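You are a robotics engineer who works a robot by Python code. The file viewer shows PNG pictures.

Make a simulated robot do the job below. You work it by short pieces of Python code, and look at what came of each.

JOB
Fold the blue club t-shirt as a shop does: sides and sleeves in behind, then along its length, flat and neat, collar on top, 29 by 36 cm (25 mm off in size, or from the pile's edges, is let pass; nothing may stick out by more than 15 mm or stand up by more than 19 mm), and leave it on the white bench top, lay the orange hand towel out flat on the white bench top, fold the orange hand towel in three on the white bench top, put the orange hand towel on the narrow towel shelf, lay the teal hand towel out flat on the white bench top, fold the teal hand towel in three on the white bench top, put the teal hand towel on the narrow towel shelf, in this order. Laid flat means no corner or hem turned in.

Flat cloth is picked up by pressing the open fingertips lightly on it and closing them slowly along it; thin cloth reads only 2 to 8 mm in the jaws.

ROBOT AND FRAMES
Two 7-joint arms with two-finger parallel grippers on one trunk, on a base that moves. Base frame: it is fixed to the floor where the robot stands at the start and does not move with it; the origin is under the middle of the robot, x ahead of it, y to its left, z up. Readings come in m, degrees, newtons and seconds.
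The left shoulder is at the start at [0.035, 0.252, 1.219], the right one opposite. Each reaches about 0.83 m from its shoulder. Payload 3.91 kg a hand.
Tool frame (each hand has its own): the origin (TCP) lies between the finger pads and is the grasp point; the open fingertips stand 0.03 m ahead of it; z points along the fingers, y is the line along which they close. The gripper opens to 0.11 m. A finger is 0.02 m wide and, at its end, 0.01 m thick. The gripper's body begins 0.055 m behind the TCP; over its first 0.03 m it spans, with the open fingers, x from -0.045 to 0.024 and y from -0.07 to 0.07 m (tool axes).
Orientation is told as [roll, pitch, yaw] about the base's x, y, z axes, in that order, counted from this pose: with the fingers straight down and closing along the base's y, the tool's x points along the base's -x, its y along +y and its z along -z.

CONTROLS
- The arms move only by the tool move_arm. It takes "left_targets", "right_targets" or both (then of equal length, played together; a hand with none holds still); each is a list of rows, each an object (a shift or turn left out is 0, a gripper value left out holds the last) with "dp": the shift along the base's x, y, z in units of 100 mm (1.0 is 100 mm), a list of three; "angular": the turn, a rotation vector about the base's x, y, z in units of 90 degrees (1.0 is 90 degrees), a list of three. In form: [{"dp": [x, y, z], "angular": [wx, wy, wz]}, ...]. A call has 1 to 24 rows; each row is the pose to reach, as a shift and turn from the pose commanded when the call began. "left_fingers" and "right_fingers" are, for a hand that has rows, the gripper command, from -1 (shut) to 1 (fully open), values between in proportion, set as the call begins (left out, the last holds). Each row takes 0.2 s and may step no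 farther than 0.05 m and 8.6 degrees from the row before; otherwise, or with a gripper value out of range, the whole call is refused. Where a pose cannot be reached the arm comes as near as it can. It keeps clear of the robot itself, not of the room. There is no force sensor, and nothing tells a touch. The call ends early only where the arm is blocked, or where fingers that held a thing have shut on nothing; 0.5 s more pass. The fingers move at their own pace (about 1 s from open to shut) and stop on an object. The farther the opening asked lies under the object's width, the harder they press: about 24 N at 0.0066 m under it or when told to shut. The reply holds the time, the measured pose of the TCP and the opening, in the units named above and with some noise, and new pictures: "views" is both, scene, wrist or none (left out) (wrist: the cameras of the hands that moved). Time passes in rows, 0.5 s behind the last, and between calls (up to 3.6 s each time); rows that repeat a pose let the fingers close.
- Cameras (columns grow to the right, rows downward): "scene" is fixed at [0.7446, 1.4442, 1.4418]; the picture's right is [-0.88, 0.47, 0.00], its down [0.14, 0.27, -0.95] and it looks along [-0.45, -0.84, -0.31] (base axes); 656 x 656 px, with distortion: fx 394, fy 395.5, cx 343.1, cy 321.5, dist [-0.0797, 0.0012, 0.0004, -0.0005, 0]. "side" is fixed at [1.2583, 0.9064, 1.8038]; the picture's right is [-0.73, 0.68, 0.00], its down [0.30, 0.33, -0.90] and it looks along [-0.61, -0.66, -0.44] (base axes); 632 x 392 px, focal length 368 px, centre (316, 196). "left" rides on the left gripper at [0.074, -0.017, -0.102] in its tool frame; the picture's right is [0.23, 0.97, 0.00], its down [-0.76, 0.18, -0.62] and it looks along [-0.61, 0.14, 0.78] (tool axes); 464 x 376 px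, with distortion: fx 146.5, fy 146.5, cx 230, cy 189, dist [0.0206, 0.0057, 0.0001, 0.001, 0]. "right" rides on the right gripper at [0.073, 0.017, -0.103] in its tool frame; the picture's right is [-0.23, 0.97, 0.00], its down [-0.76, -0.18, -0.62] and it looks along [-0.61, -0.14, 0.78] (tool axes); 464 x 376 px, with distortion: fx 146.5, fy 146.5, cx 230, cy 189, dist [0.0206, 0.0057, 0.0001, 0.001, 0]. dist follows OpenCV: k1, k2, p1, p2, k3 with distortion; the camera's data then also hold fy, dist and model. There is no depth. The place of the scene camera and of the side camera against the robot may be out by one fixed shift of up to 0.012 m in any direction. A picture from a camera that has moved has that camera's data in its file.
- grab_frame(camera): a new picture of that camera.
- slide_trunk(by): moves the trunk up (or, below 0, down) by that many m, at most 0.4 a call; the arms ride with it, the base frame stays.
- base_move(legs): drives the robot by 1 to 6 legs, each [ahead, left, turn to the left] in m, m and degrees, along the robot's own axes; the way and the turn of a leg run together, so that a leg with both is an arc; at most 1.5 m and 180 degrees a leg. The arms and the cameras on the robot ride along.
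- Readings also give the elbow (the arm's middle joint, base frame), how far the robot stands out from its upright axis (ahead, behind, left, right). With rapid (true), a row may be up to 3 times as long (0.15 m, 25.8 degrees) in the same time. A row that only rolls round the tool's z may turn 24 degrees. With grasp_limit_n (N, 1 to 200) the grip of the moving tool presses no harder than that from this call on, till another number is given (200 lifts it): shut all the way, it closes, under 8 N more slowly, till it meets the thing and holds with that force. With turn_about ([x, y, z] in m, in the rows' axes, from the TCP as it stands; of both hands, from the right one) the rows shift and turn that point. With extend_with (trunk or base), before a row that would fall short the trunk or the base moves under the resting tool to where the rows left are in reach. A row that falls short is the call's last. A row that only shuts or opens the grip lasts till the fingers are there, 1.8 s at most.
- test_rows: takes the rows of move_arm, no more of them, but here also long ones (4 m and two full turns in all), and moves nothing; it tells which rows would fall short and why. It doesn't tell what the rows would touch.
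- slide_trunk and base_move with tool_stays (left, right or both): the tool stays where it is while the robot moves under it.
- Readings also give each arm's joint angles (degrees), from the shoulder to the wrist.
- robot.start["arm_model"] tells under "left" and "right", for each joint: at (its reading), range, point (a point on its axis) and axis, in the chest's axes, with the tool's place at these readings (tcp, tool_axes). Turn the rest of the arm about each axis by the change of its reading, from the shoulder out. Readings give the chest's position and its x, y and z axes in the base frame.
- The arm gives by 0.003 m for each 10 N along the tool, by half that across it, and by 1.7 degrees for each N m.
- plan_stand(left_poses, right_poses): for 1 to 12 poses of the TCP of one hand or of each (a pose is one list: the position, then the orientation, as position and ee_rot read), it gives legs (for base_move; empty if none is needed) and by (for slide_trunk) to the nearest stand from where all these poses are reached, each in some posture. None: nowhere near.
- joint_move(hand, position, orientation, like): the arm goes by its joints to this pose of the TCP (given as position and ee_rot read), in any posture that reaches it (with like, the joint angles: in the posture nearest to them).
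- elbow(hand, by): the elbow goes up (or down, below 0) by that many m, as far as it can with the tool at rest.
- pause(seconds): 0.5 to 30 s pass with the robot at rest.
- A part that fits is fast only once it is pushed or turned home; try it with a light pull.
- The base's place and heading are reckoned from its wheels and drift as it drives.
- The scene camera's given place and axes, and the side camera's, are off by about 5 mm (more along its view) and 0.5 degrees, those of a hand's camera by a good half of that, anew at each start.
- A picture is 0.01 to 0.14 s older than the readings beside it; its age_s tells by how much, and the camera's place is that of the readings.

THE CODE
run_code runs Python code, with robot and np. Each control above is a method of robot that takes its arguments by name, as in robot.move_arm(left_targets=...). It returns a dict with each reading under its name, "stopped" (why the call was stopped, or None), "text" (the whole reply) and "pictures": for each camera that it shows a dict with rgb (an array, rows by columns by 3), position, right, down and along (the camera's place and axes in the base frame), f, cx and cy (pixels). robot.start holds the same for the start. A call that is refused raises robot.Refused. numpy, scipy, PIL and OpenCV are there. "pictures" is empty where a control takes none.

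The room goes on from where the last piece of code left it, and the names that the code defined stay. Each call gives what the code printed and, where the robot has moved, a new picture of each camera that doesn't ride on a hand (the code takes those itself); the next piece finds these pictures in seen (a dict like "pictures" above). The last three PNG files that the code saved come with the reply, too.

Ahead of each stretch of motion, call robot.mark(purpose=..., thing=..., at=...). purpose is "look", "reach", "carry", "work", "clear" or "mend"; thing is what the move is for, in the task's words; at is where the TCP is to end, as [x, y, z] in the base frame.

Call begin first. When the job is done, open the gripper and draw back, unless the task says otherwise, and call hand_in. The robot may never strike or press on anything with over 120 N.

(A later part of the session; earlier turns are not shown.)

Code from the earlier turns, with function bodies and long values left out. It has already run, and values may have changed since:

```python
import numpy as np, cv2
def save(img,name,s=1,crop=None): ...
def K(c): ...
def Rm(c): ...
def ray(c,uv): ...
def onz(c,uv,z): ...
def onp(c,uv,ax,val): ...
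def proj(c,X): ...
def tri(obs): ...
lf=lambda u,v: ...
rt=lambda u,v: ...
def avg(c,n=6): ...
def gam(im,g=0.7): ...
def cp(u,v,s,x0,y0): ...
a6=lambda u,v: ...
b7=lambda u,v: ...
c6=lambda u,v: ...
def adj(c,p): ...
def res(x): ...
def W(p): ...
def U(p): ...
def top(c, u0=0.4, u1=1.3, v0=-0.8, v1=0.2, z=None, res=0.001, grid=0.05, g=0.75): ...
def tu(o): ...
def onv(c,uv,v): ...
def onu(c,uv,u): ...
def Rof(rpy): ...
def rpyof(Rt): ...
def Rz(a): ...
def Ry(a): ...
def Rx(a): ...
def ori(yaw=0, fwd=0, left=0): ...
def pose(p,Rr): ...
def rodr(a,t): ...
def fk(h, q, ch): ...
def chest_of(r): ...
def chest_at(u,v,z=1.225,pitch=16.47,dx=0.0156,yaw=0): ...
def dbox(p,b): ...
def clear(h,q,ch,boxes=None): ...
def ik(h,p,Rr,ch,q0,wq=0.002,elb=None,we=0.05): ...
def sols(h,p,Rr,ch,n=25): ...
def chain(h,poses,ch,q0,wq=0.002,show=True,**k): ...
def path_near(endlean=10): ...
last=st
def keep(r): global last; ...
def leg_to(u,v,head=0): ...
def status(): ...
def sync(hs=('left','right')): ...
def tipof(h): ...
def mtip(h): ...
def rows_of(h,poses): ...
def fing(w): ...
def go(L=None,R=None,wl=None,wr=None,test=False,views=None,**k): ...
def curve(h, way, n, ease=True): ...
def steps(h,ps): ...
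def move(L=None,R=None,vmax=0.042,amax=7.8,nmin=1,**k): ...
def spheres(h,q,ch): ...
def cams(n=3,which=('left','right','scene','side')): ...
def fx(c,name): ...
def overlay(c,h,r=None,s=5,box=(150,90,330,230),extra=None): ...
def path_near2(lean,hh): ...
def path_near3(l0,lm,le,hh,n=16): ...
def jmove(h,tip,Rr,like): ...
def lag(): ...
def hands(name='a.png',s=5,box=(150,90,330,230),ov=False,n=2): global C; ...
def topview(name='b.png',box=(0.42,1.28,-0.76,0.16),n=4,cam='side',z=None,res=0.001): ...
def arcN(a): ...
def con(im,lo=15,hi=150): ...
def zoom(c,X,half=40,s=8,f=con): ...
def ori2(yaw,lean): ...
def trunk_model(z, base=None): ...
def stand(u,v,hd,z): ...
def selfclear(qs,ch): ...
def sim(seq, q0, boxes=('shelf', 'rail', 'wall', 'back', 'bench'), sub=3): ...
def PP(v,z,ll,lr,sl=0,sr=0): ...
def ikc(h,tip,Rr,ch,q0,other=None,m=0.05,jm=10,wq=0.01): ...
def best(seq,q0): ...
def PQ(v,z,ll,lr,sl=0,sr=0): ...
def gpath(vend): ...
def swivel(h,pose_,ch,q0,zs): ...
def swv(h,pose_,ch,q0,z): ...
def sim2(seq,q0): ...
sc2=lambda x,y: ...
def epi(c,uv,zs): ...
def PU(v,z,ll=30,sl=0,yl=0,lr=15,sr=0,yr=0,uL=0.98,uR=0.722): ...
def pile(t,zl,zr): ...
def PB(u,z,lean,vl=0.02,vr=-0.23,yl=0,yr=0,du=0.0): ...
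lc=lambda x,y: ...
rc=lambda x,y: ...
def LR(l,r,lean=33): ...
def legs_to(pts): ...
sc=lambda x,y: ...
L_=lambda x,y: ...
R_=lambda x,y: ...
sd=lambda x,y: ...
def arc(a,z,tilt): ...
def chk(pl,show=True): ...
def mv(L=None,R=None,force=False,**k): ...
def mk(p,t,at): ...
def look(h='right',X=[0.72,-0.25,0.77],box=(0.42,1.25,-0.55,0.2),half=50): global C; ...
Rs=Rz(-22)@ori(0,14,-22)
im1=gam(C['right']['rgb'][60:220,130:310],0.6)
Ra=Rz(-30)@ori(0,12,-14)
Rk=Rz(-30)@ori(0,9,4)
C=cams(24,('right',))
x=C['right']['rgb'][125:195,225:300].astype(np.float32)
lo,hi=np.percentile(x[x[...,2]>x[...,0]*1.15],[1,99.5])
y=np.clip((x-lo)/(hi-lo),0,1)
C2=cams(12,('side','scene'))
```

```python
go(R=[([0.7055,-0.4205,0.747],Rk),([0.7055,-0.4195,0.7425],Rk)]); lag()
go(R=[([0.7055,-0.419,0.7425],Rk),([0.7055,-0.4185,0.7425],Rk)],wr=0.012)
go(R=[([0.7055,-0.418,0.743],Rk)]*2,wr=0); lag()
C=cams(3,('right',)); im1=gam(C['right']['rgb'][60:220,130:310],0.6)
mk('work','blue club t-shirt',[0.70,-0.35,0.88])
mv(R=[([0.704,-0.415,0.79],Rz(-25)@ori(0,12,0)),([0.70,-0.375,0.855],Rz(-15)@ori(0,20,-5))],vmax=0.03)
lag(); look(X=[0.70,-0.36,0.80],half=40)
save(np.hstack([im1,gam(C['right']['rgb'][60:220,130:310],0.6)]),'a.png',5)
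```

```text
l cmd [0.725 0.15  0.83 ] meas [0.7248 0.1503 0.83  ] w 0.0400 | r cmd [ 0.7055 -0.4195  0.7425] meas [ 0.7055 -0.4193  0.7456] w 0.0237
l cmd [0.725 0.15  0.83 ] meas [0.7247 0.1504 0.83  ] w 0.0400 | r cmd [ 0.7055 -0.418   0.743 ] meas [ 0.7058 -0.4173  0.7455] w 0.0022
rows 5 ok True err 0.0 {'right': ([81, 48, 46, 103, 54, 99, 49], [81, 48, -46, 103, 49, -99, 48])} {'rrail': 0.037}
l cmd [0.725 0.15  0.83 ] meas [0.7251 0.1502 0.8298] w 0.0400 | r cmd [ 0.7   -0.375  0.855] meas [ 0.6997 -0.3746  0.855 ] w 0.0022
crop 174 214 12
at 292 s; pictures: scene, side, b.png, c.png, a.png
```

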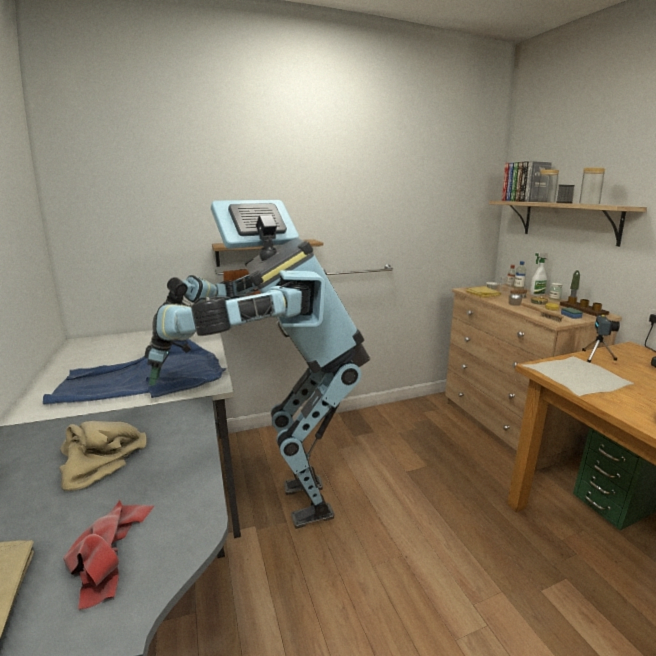

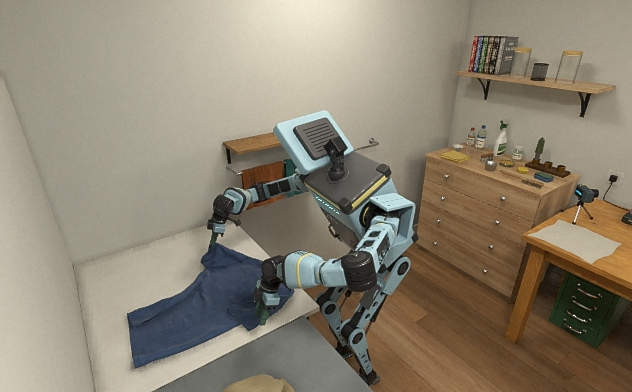

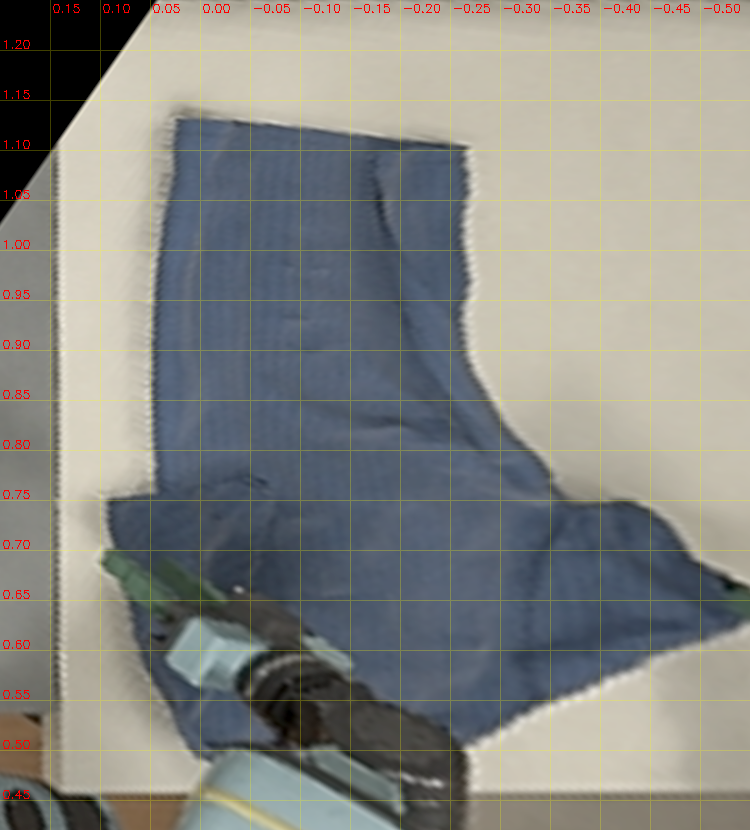

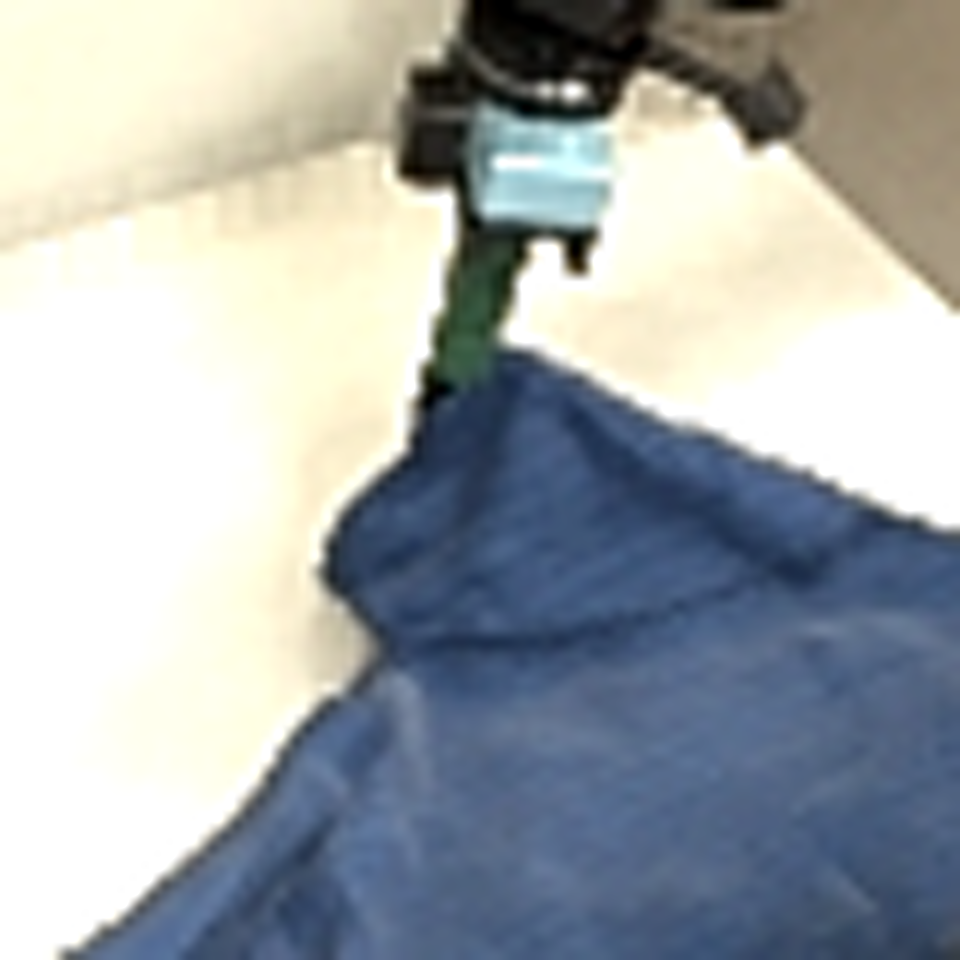

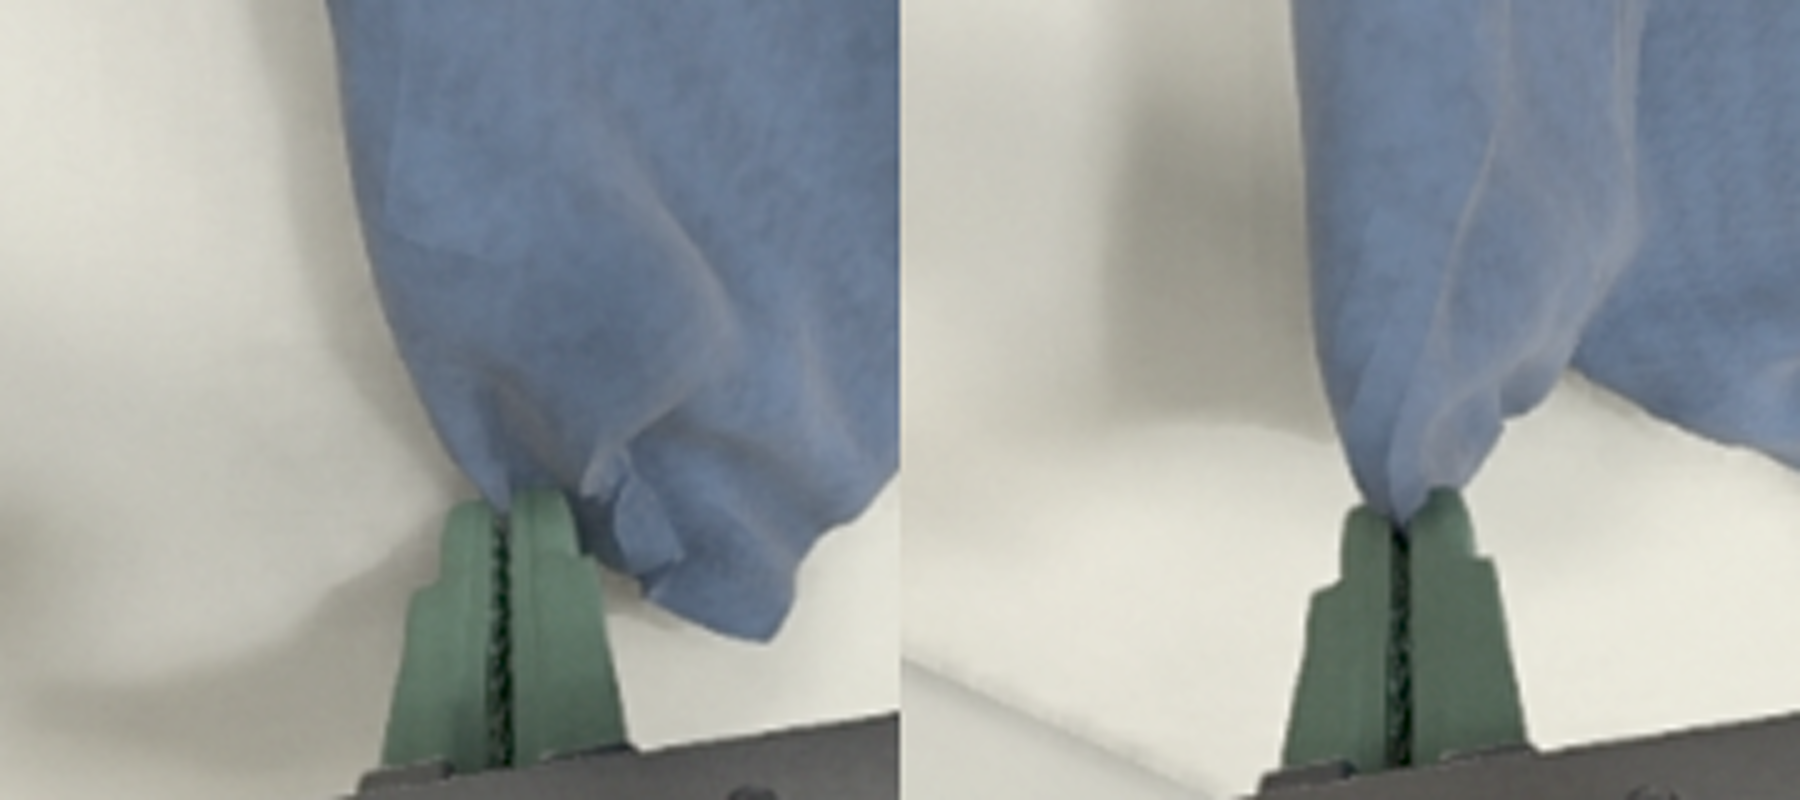

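```python
C=cams(8)
B,r=tu([(C['right'],cp(605,420,5,130,60)),(C['side'],cp(325,575,12,174,214))]); print('B',B,r,np.linalg.norm(B-mtip('right')))
Pp,r=tu([(C['right'],cp(668,368,5,130,60)),(C['side'],cp(385,650,12,174,214))]); print('P',Pp,r,np.linalg.norm(Pp-mtip('right')))
save(gam(np.hstack([C['left']['rgb'],C['right']['rgb']]),0.6),'a.png',2)
save(zoom(C['side'],[0.62,-0.15,0.76],60,9,f=lambda a:gam(a,0.6)),'b.png')
save(zoom(C['scene'],[0.62,-0.15,0.76],45,12,f=lambda a:gam(a,0.6)),'c.png')
```

```text
B [ 0.7576 -0.3743  0.7732] [0.0066, 0.0066] 0.1002120645132725
P [ 0.7523 -0.3477  0.7576] [0.0013, 0.0013] 0.11389324109759803
crop 190 219 9
crop 142 318 12
at 292 s; pictures: a.png, b.png, c.png
```

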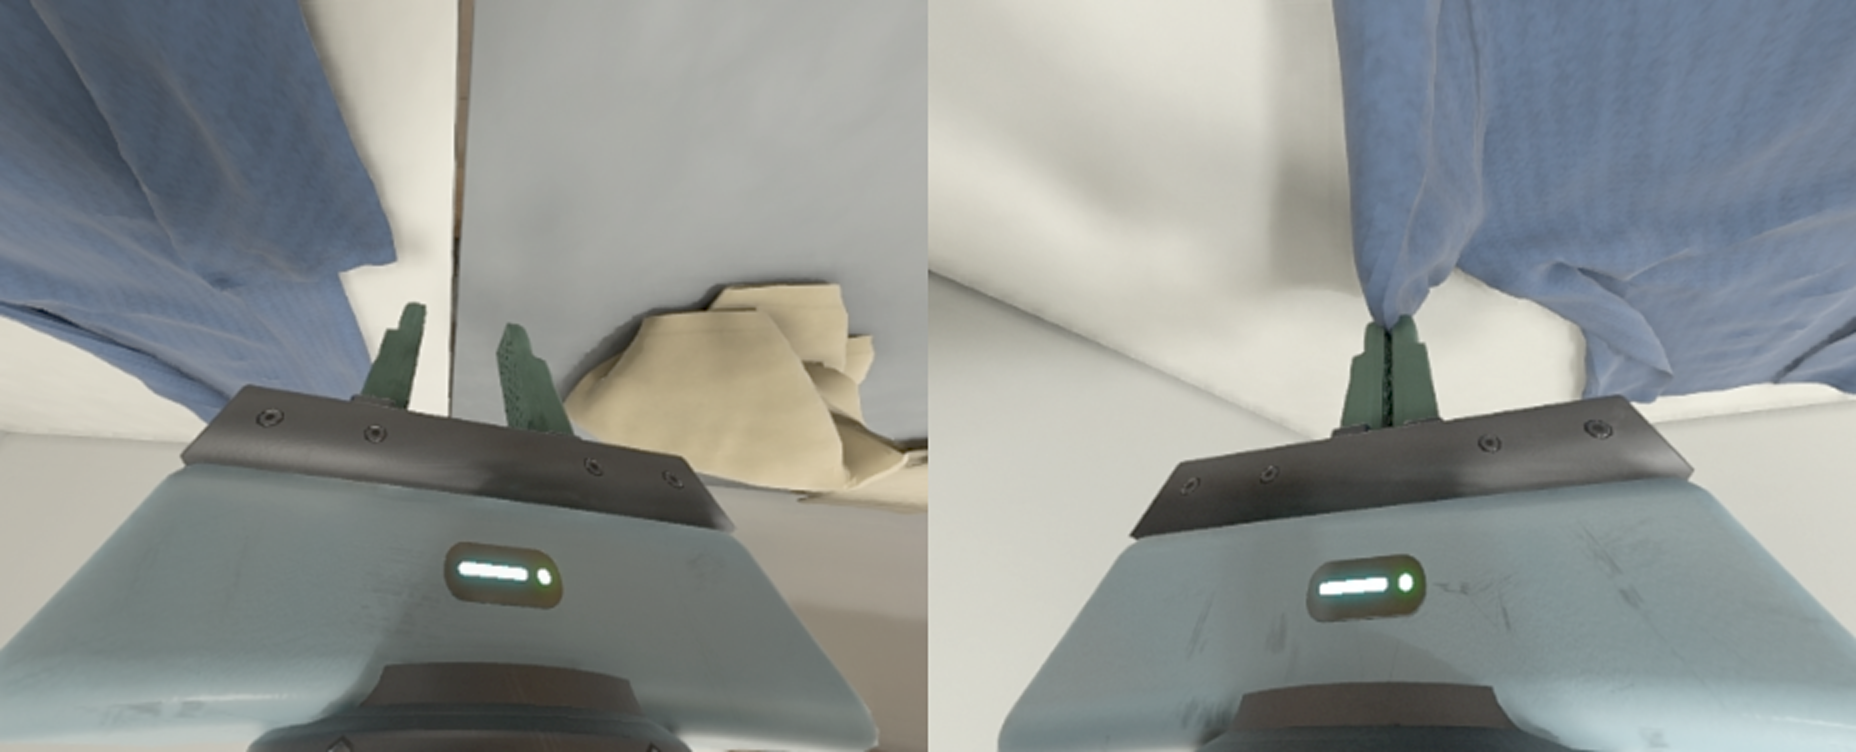

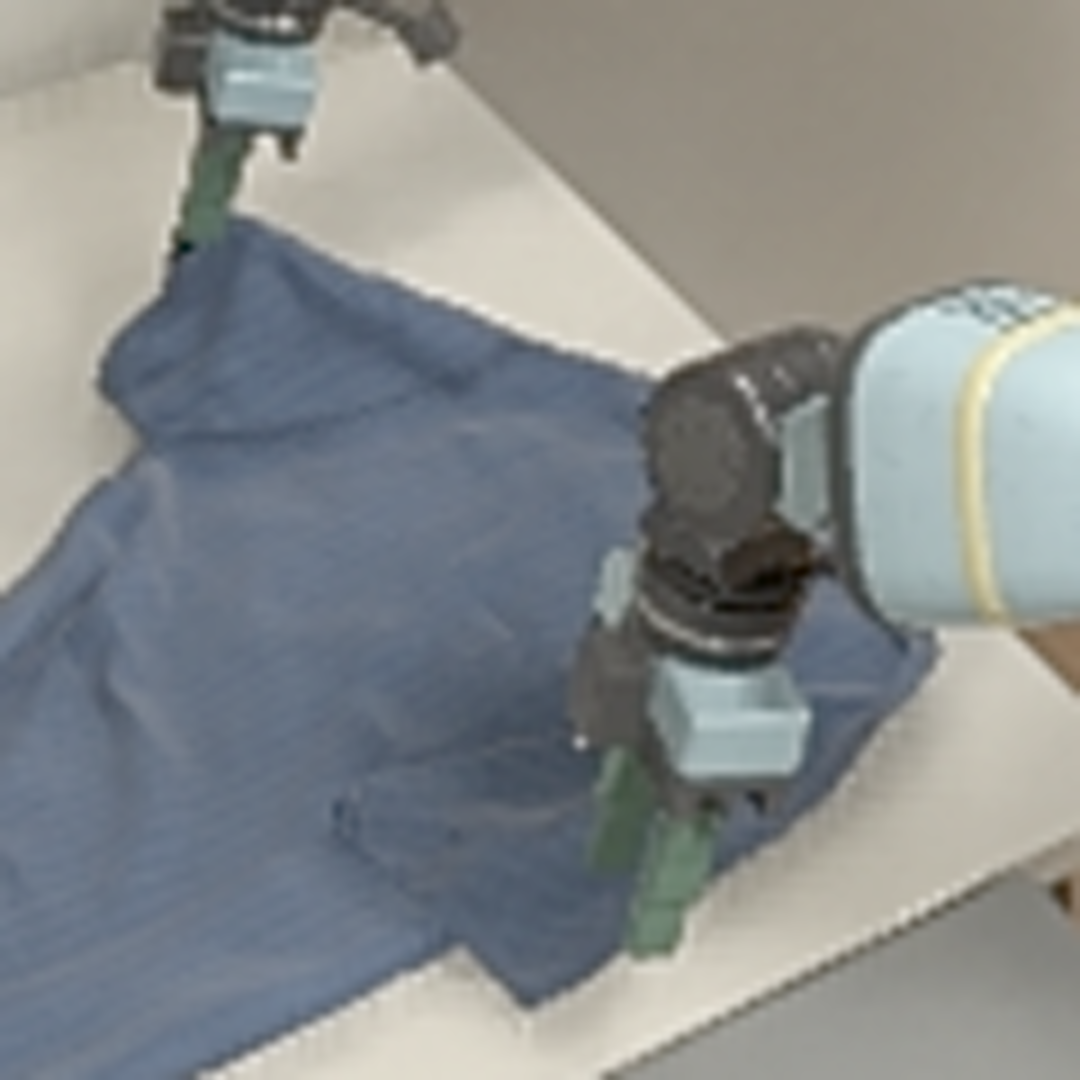

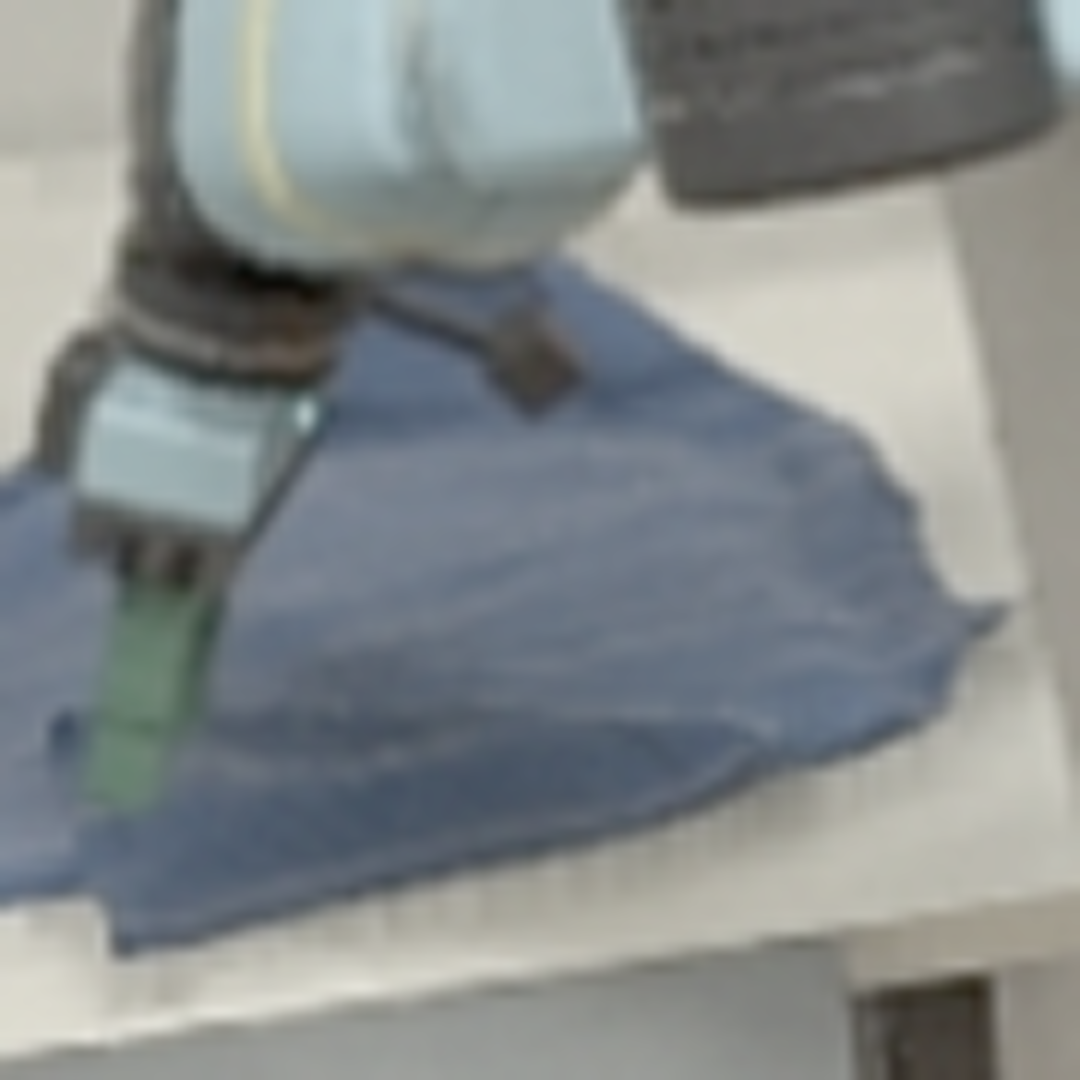

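```python
save(top(C['left'],0.58,0.90,-0.15,0.17,z=0.742,res=0.00035,g=0.6),'a.png')
save(gam(C['left']['rgb'][40:200,80:260],0.6),'b.png',6)
A,r=tu([(C['left'],cp(396,263,2,0,0)),(C['side'],cp(530,1005,9,190,219)),(C['scene'],cp(122,950,12,142,318))]); print(A,r)
ch=chest_of(last)
chain('left',[([0.74,0.10,0.78],ori2(10,12)),([0.74,0.10,0.741],ori2(10,12)),([0.72,0.0,0.83],ori2(-5,14)),([0.68,-0.12,0.80],Rz(-20)@ori(0,14,-10)),([0.66,-0.178,0.755],Rz(-30)@ori(0,14,-15))],ch,last['left_joint angles'])
```

```text
[0.7489 0.0973 0.7466] [0.0011, 0.0016, 0.0013]
l [0.74 0.1  0.78] [ 118.   26. -108.   87. -103.   69. -100.] 0.0 0.0 [0.55 0.35 1.09] ('back', 0.478)
l [0.74  0.1   0.741] [ 114.   24. -109.   84. -105.   66. -100.] 0.0 0.0 [0.55 0.34 1.07] ('back', 0.478)
l [0.72 0.   0.83] [ 121.   15. -105.   87. -101.   72. -106.] 0.0 0.0 [0.56 0.29 1.12] ('back', 0.506)
l [ 0.68 -0.12  0.8 ] [ 115.    4. -102.   80. -100.   62. -116.] 0.0 0.0 [0.56 0.22 1.08] ('rail', 0.478)
l [ 0.66  -0.178  0.755] [ 107.   -3. -101.   69.  -98.   56. -130.] 0.0 0.0 [0.55 0.18 1.04] ('rail', 0.429)
at 292 s; pictures: a.png, b.png
```

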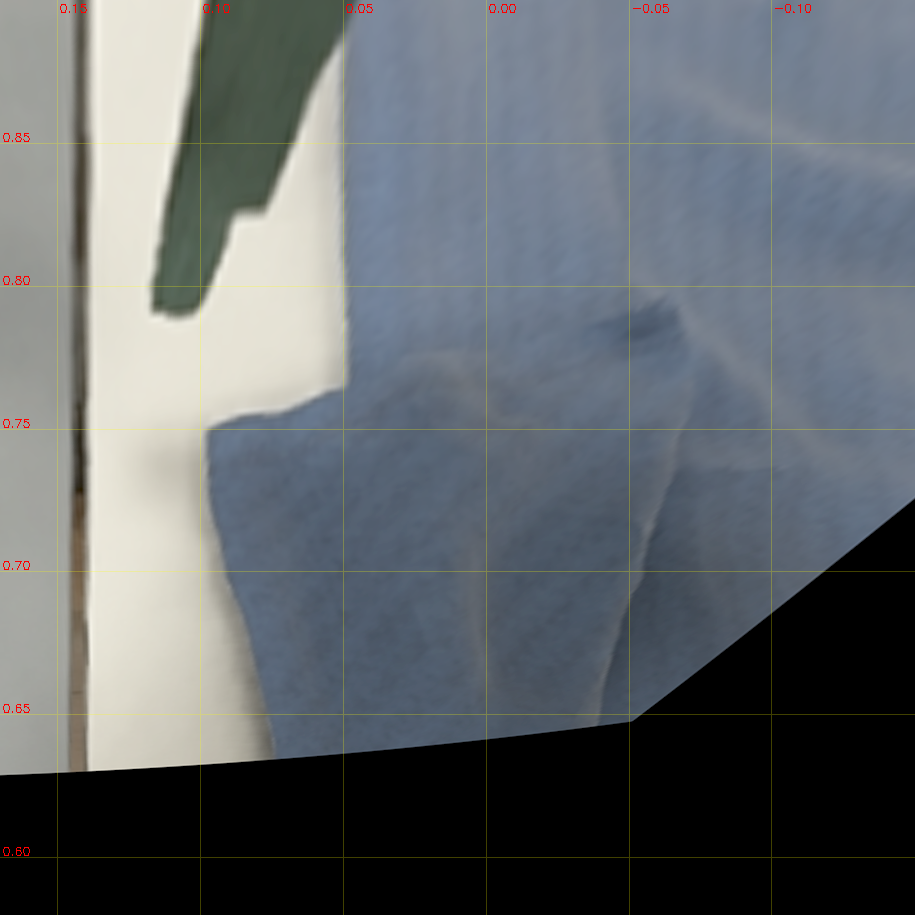

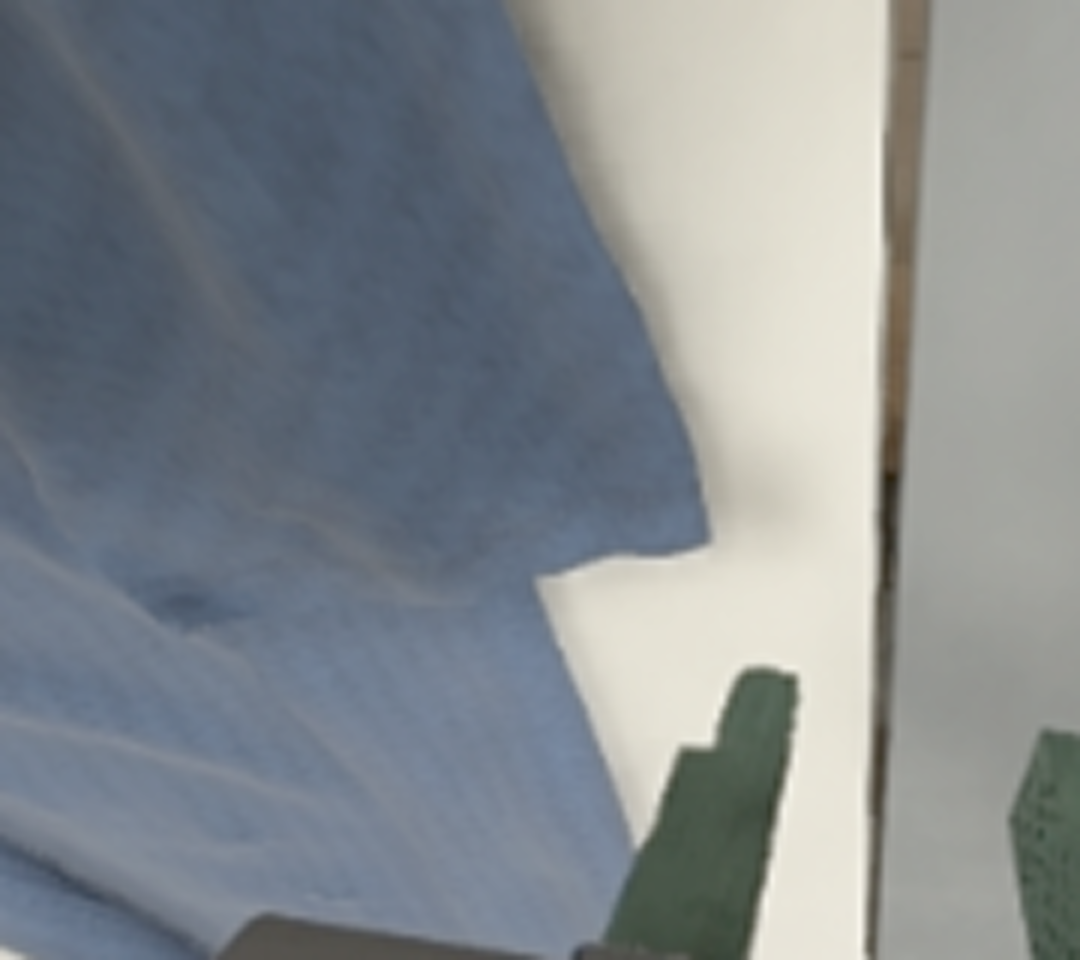

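```python
Rl=Rz(6)@ori(0,12,-4)
mk('reach','blue club t-shirt',[0.731,0.093,0.768])
mv(L=[([0.734,0.098,0.775],Rl),([0.737,0.093,0.7375],Rl)],wl=0.032,vmax=0.03); lag()
C=cams(3,('left',)); im1=gam(C['left']['rgb'][80:220,150:310],0.6)
go(L=[([0.7375,0.088,0.7375],Rl)]*2,wl=0.021)
go(L=[([0.738,0.0835,0.7375],Rl)]*2,wl=0.012)
go(L=[([0.7385,0.080,0.738],Rl)]*2,wl=0); lag()
C=cams(3,('left',)); im2=gam(C['left']['rgb'][80:220,150:310],0.6)
save(np.hstack([im1,im2]),'a.png',5)
```

```text
rows 5 ok True err 0.0 {'left': ([123, 37, 109, 101, 106, 65, 113], [113, 26, -109, 86, -106, 61, -103])} {}
l cmd [0.737  0.093  0.7375] meas [0.7368 0.0929 0.741 ] w 0.0322 | r cmd [ 0.7   -0.375  0.855] meas [ 0.6989 -0.3743  0.8557] w 0.0022
l cmd [0.7385 0.08   0.738 ] meas [0.7392 0.0799 0.7414] w 0.0030 | r cmd [ 0.7   -0.375  0.855] meas [ 0.699  -0.3746  0.8553] w 0.0022
at 295 s; pictures: scene, side, a.png
```

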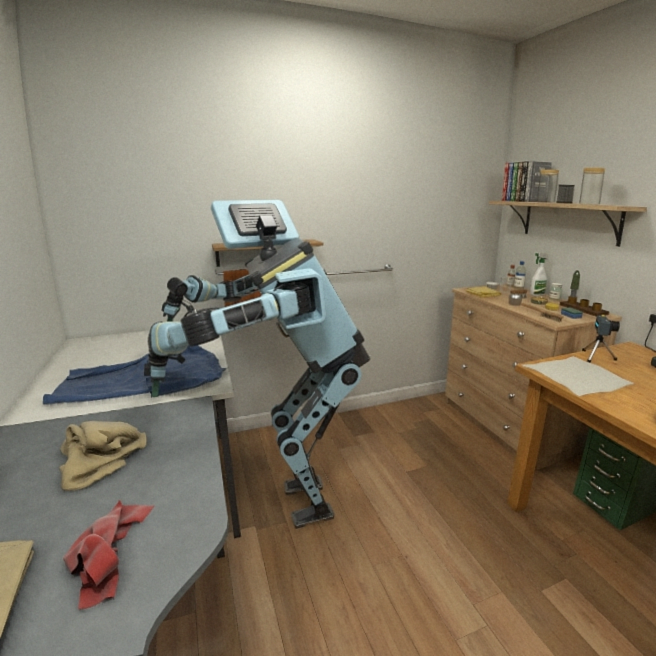

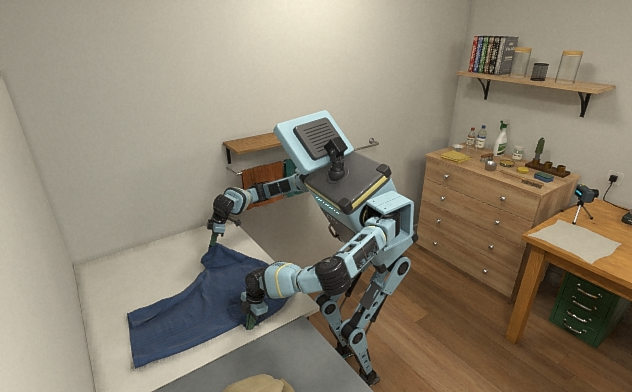

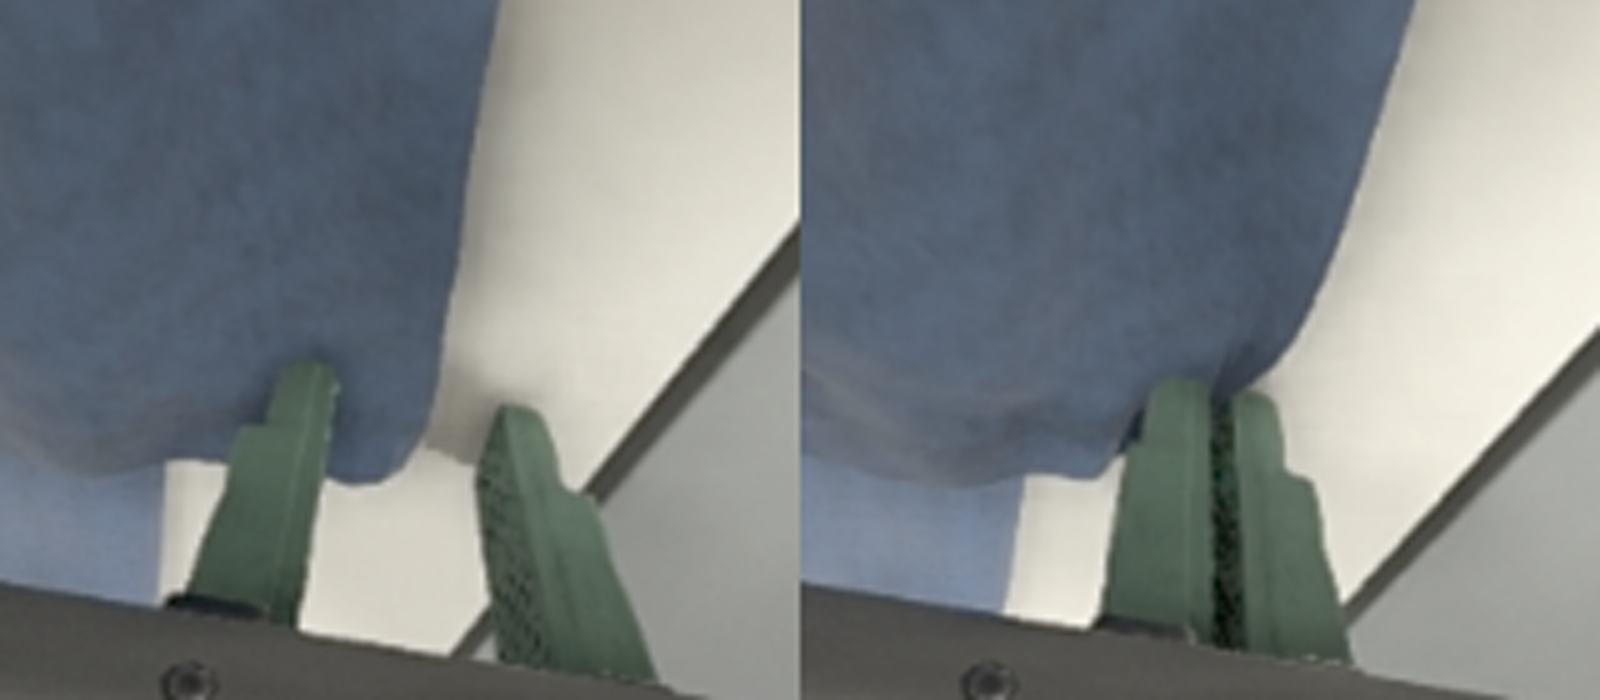

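```python
mk('work','blue club t-shirt',[0.665,-0.155,0.785])
mv(L=[([0.736,0.062,0.785],Rz(4)@ori(0,14,-2)),([0.715,-0.02,0.825],Rz(-6)@ori(0,15,0)),([0.688,-0.10,0.808],Rz(-18)@ori(0,15,2)),([0.675,-0.138,0.778],Rz(-25)@ori(0,15,4))],vmax=0.032)
lag(); look(X=[0.66,-0.08,0.76],half=50)
save(gam(np.hstack([C['left']['rgb'][:260],C['right']['rgb'][:260]]),0.6),'a.png',2)
```

```text
rows 12 ok True err 0.0 {'left': ([121, 24, 108, 88, 105, 71, 118], [116, -7, -108, 72, -104, 69, -118])} {'lchest': 0.025, 'lhead': 0.034}
l cmd [ 0.675 -0.138  0.778] meas [ 0.675  -0.1379  0.7781] w 0.0019 | r cmd [ 0.7   -0.375  0.855] meas [ 0.6998 -0.3745  0.8552] w 0.0022
crop 199 241 10
at 297 s; pictures: scene, side, b.png, c.png, a.png
```

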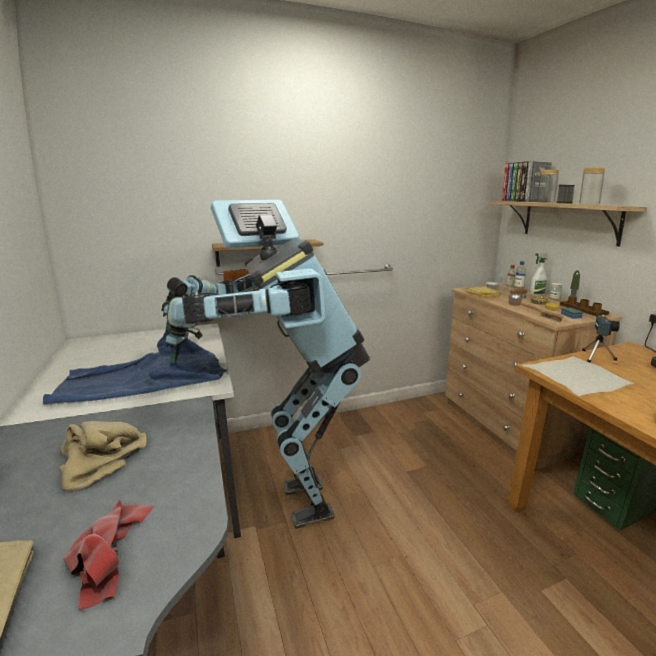

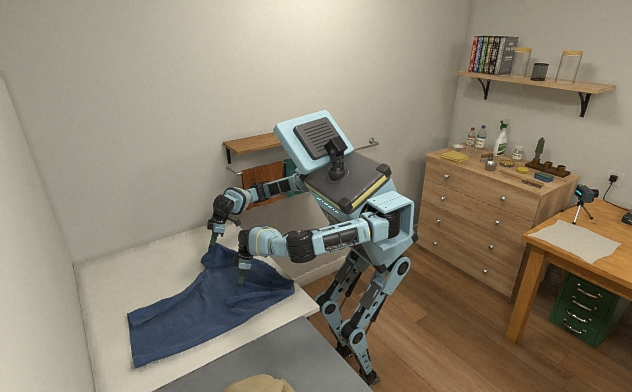

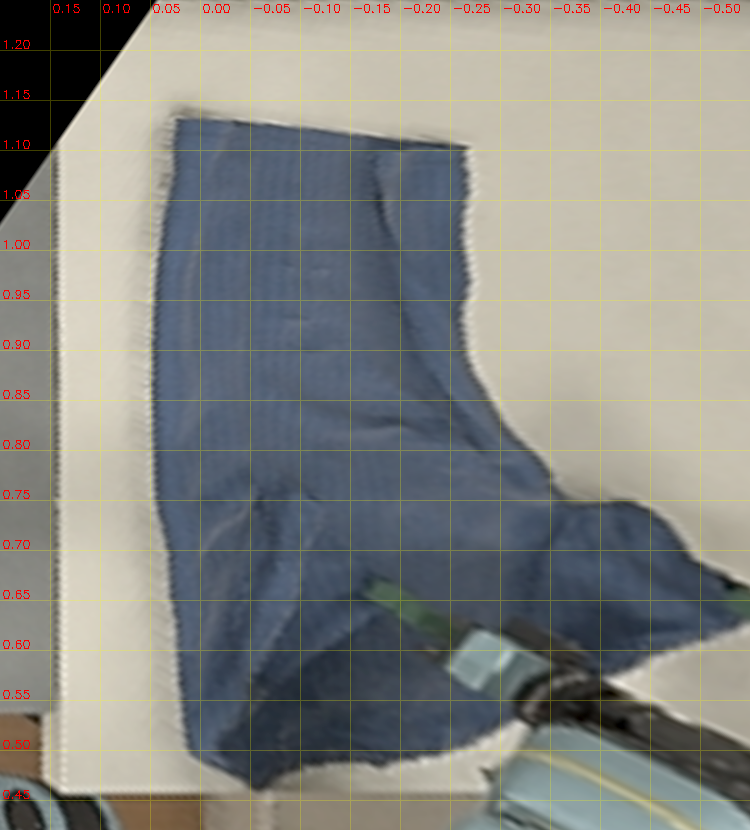

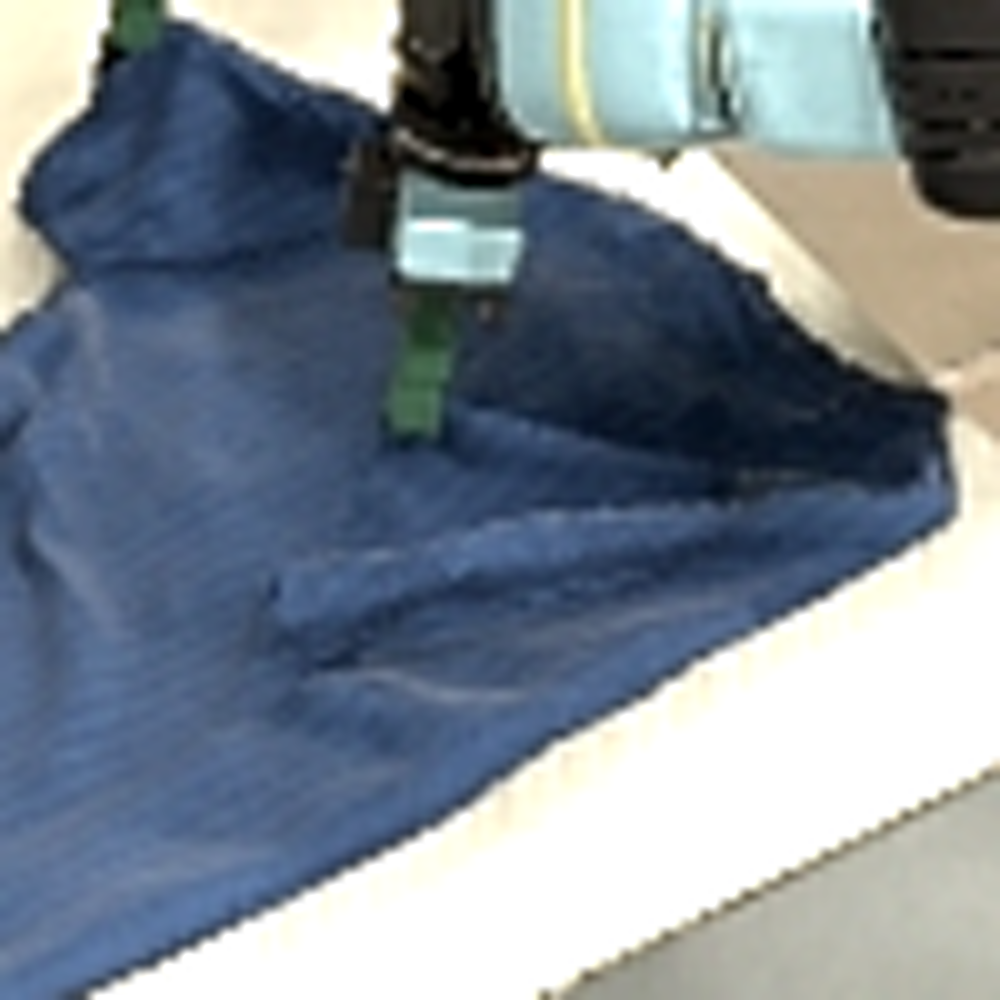

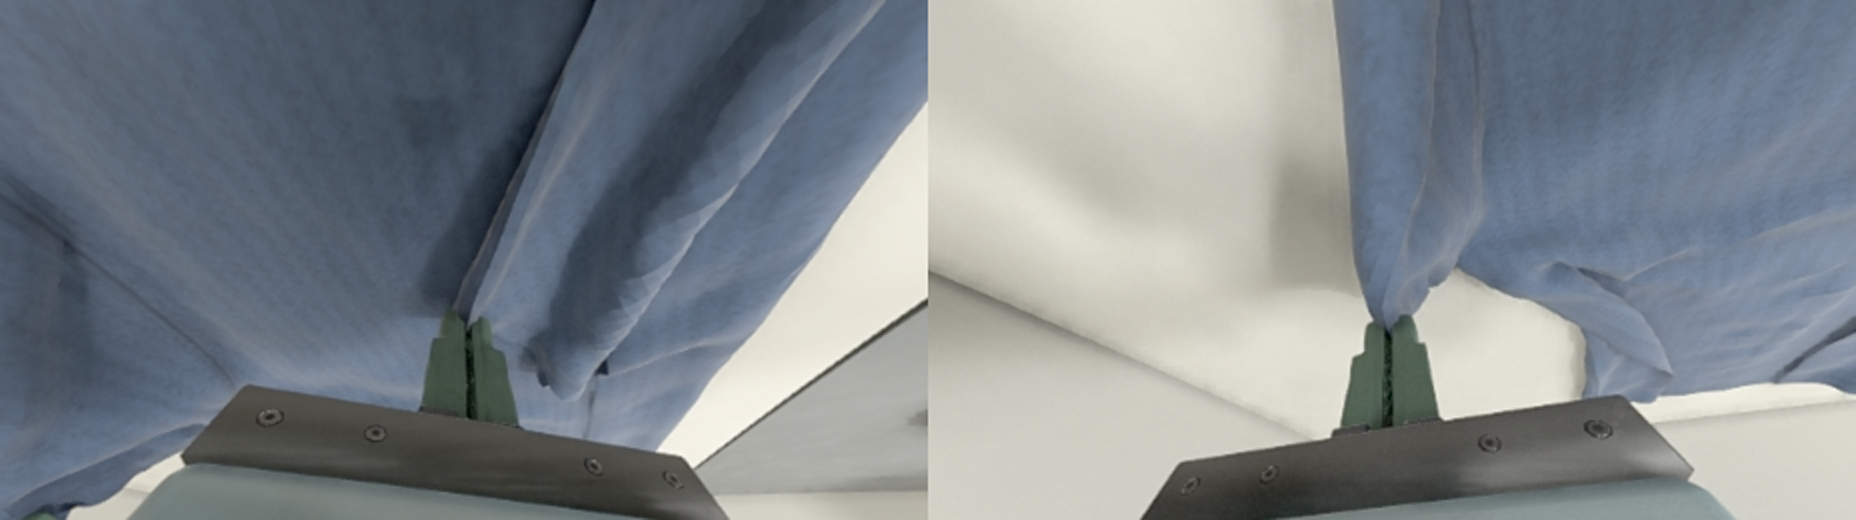

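```python
Rl2=Rz(-32)@ori(0,15,3)
mv(L=[([0.662,-0.158,0.765],Rz(-30)@ori(0,15,3)),([0.655,-0.172,0.754],Rl2)],vmax=0.02,force=False)
lag(); look(X=[0.66,-0.08,0.76],half=50)
save(gam(np.hstack([C['left']['rgb'][:260],C['right']['rgb'][:260]]),0.6),'a.png',2)
```

```text
rows 3 ok True err 0.0 {'left': ([115, 11, 108, 71, 105, 67, 123], [112, -11, -108, 68, -105, 65, -123])} {'lchest': 0.02, 'lhead': 0.037}
l cmd [ 0.655 -0.172  0.754] meas [ 0.6549 -0.1716  0.7542] w 0.0019 | r cmd [ 0.7   -0.375  0.855] meas [ 0.6998 -0.3745  0.8552] w 0.0022
crop 199 241 10
at 298 s; pictures: scene, side, b.png, c.png, a.png
```

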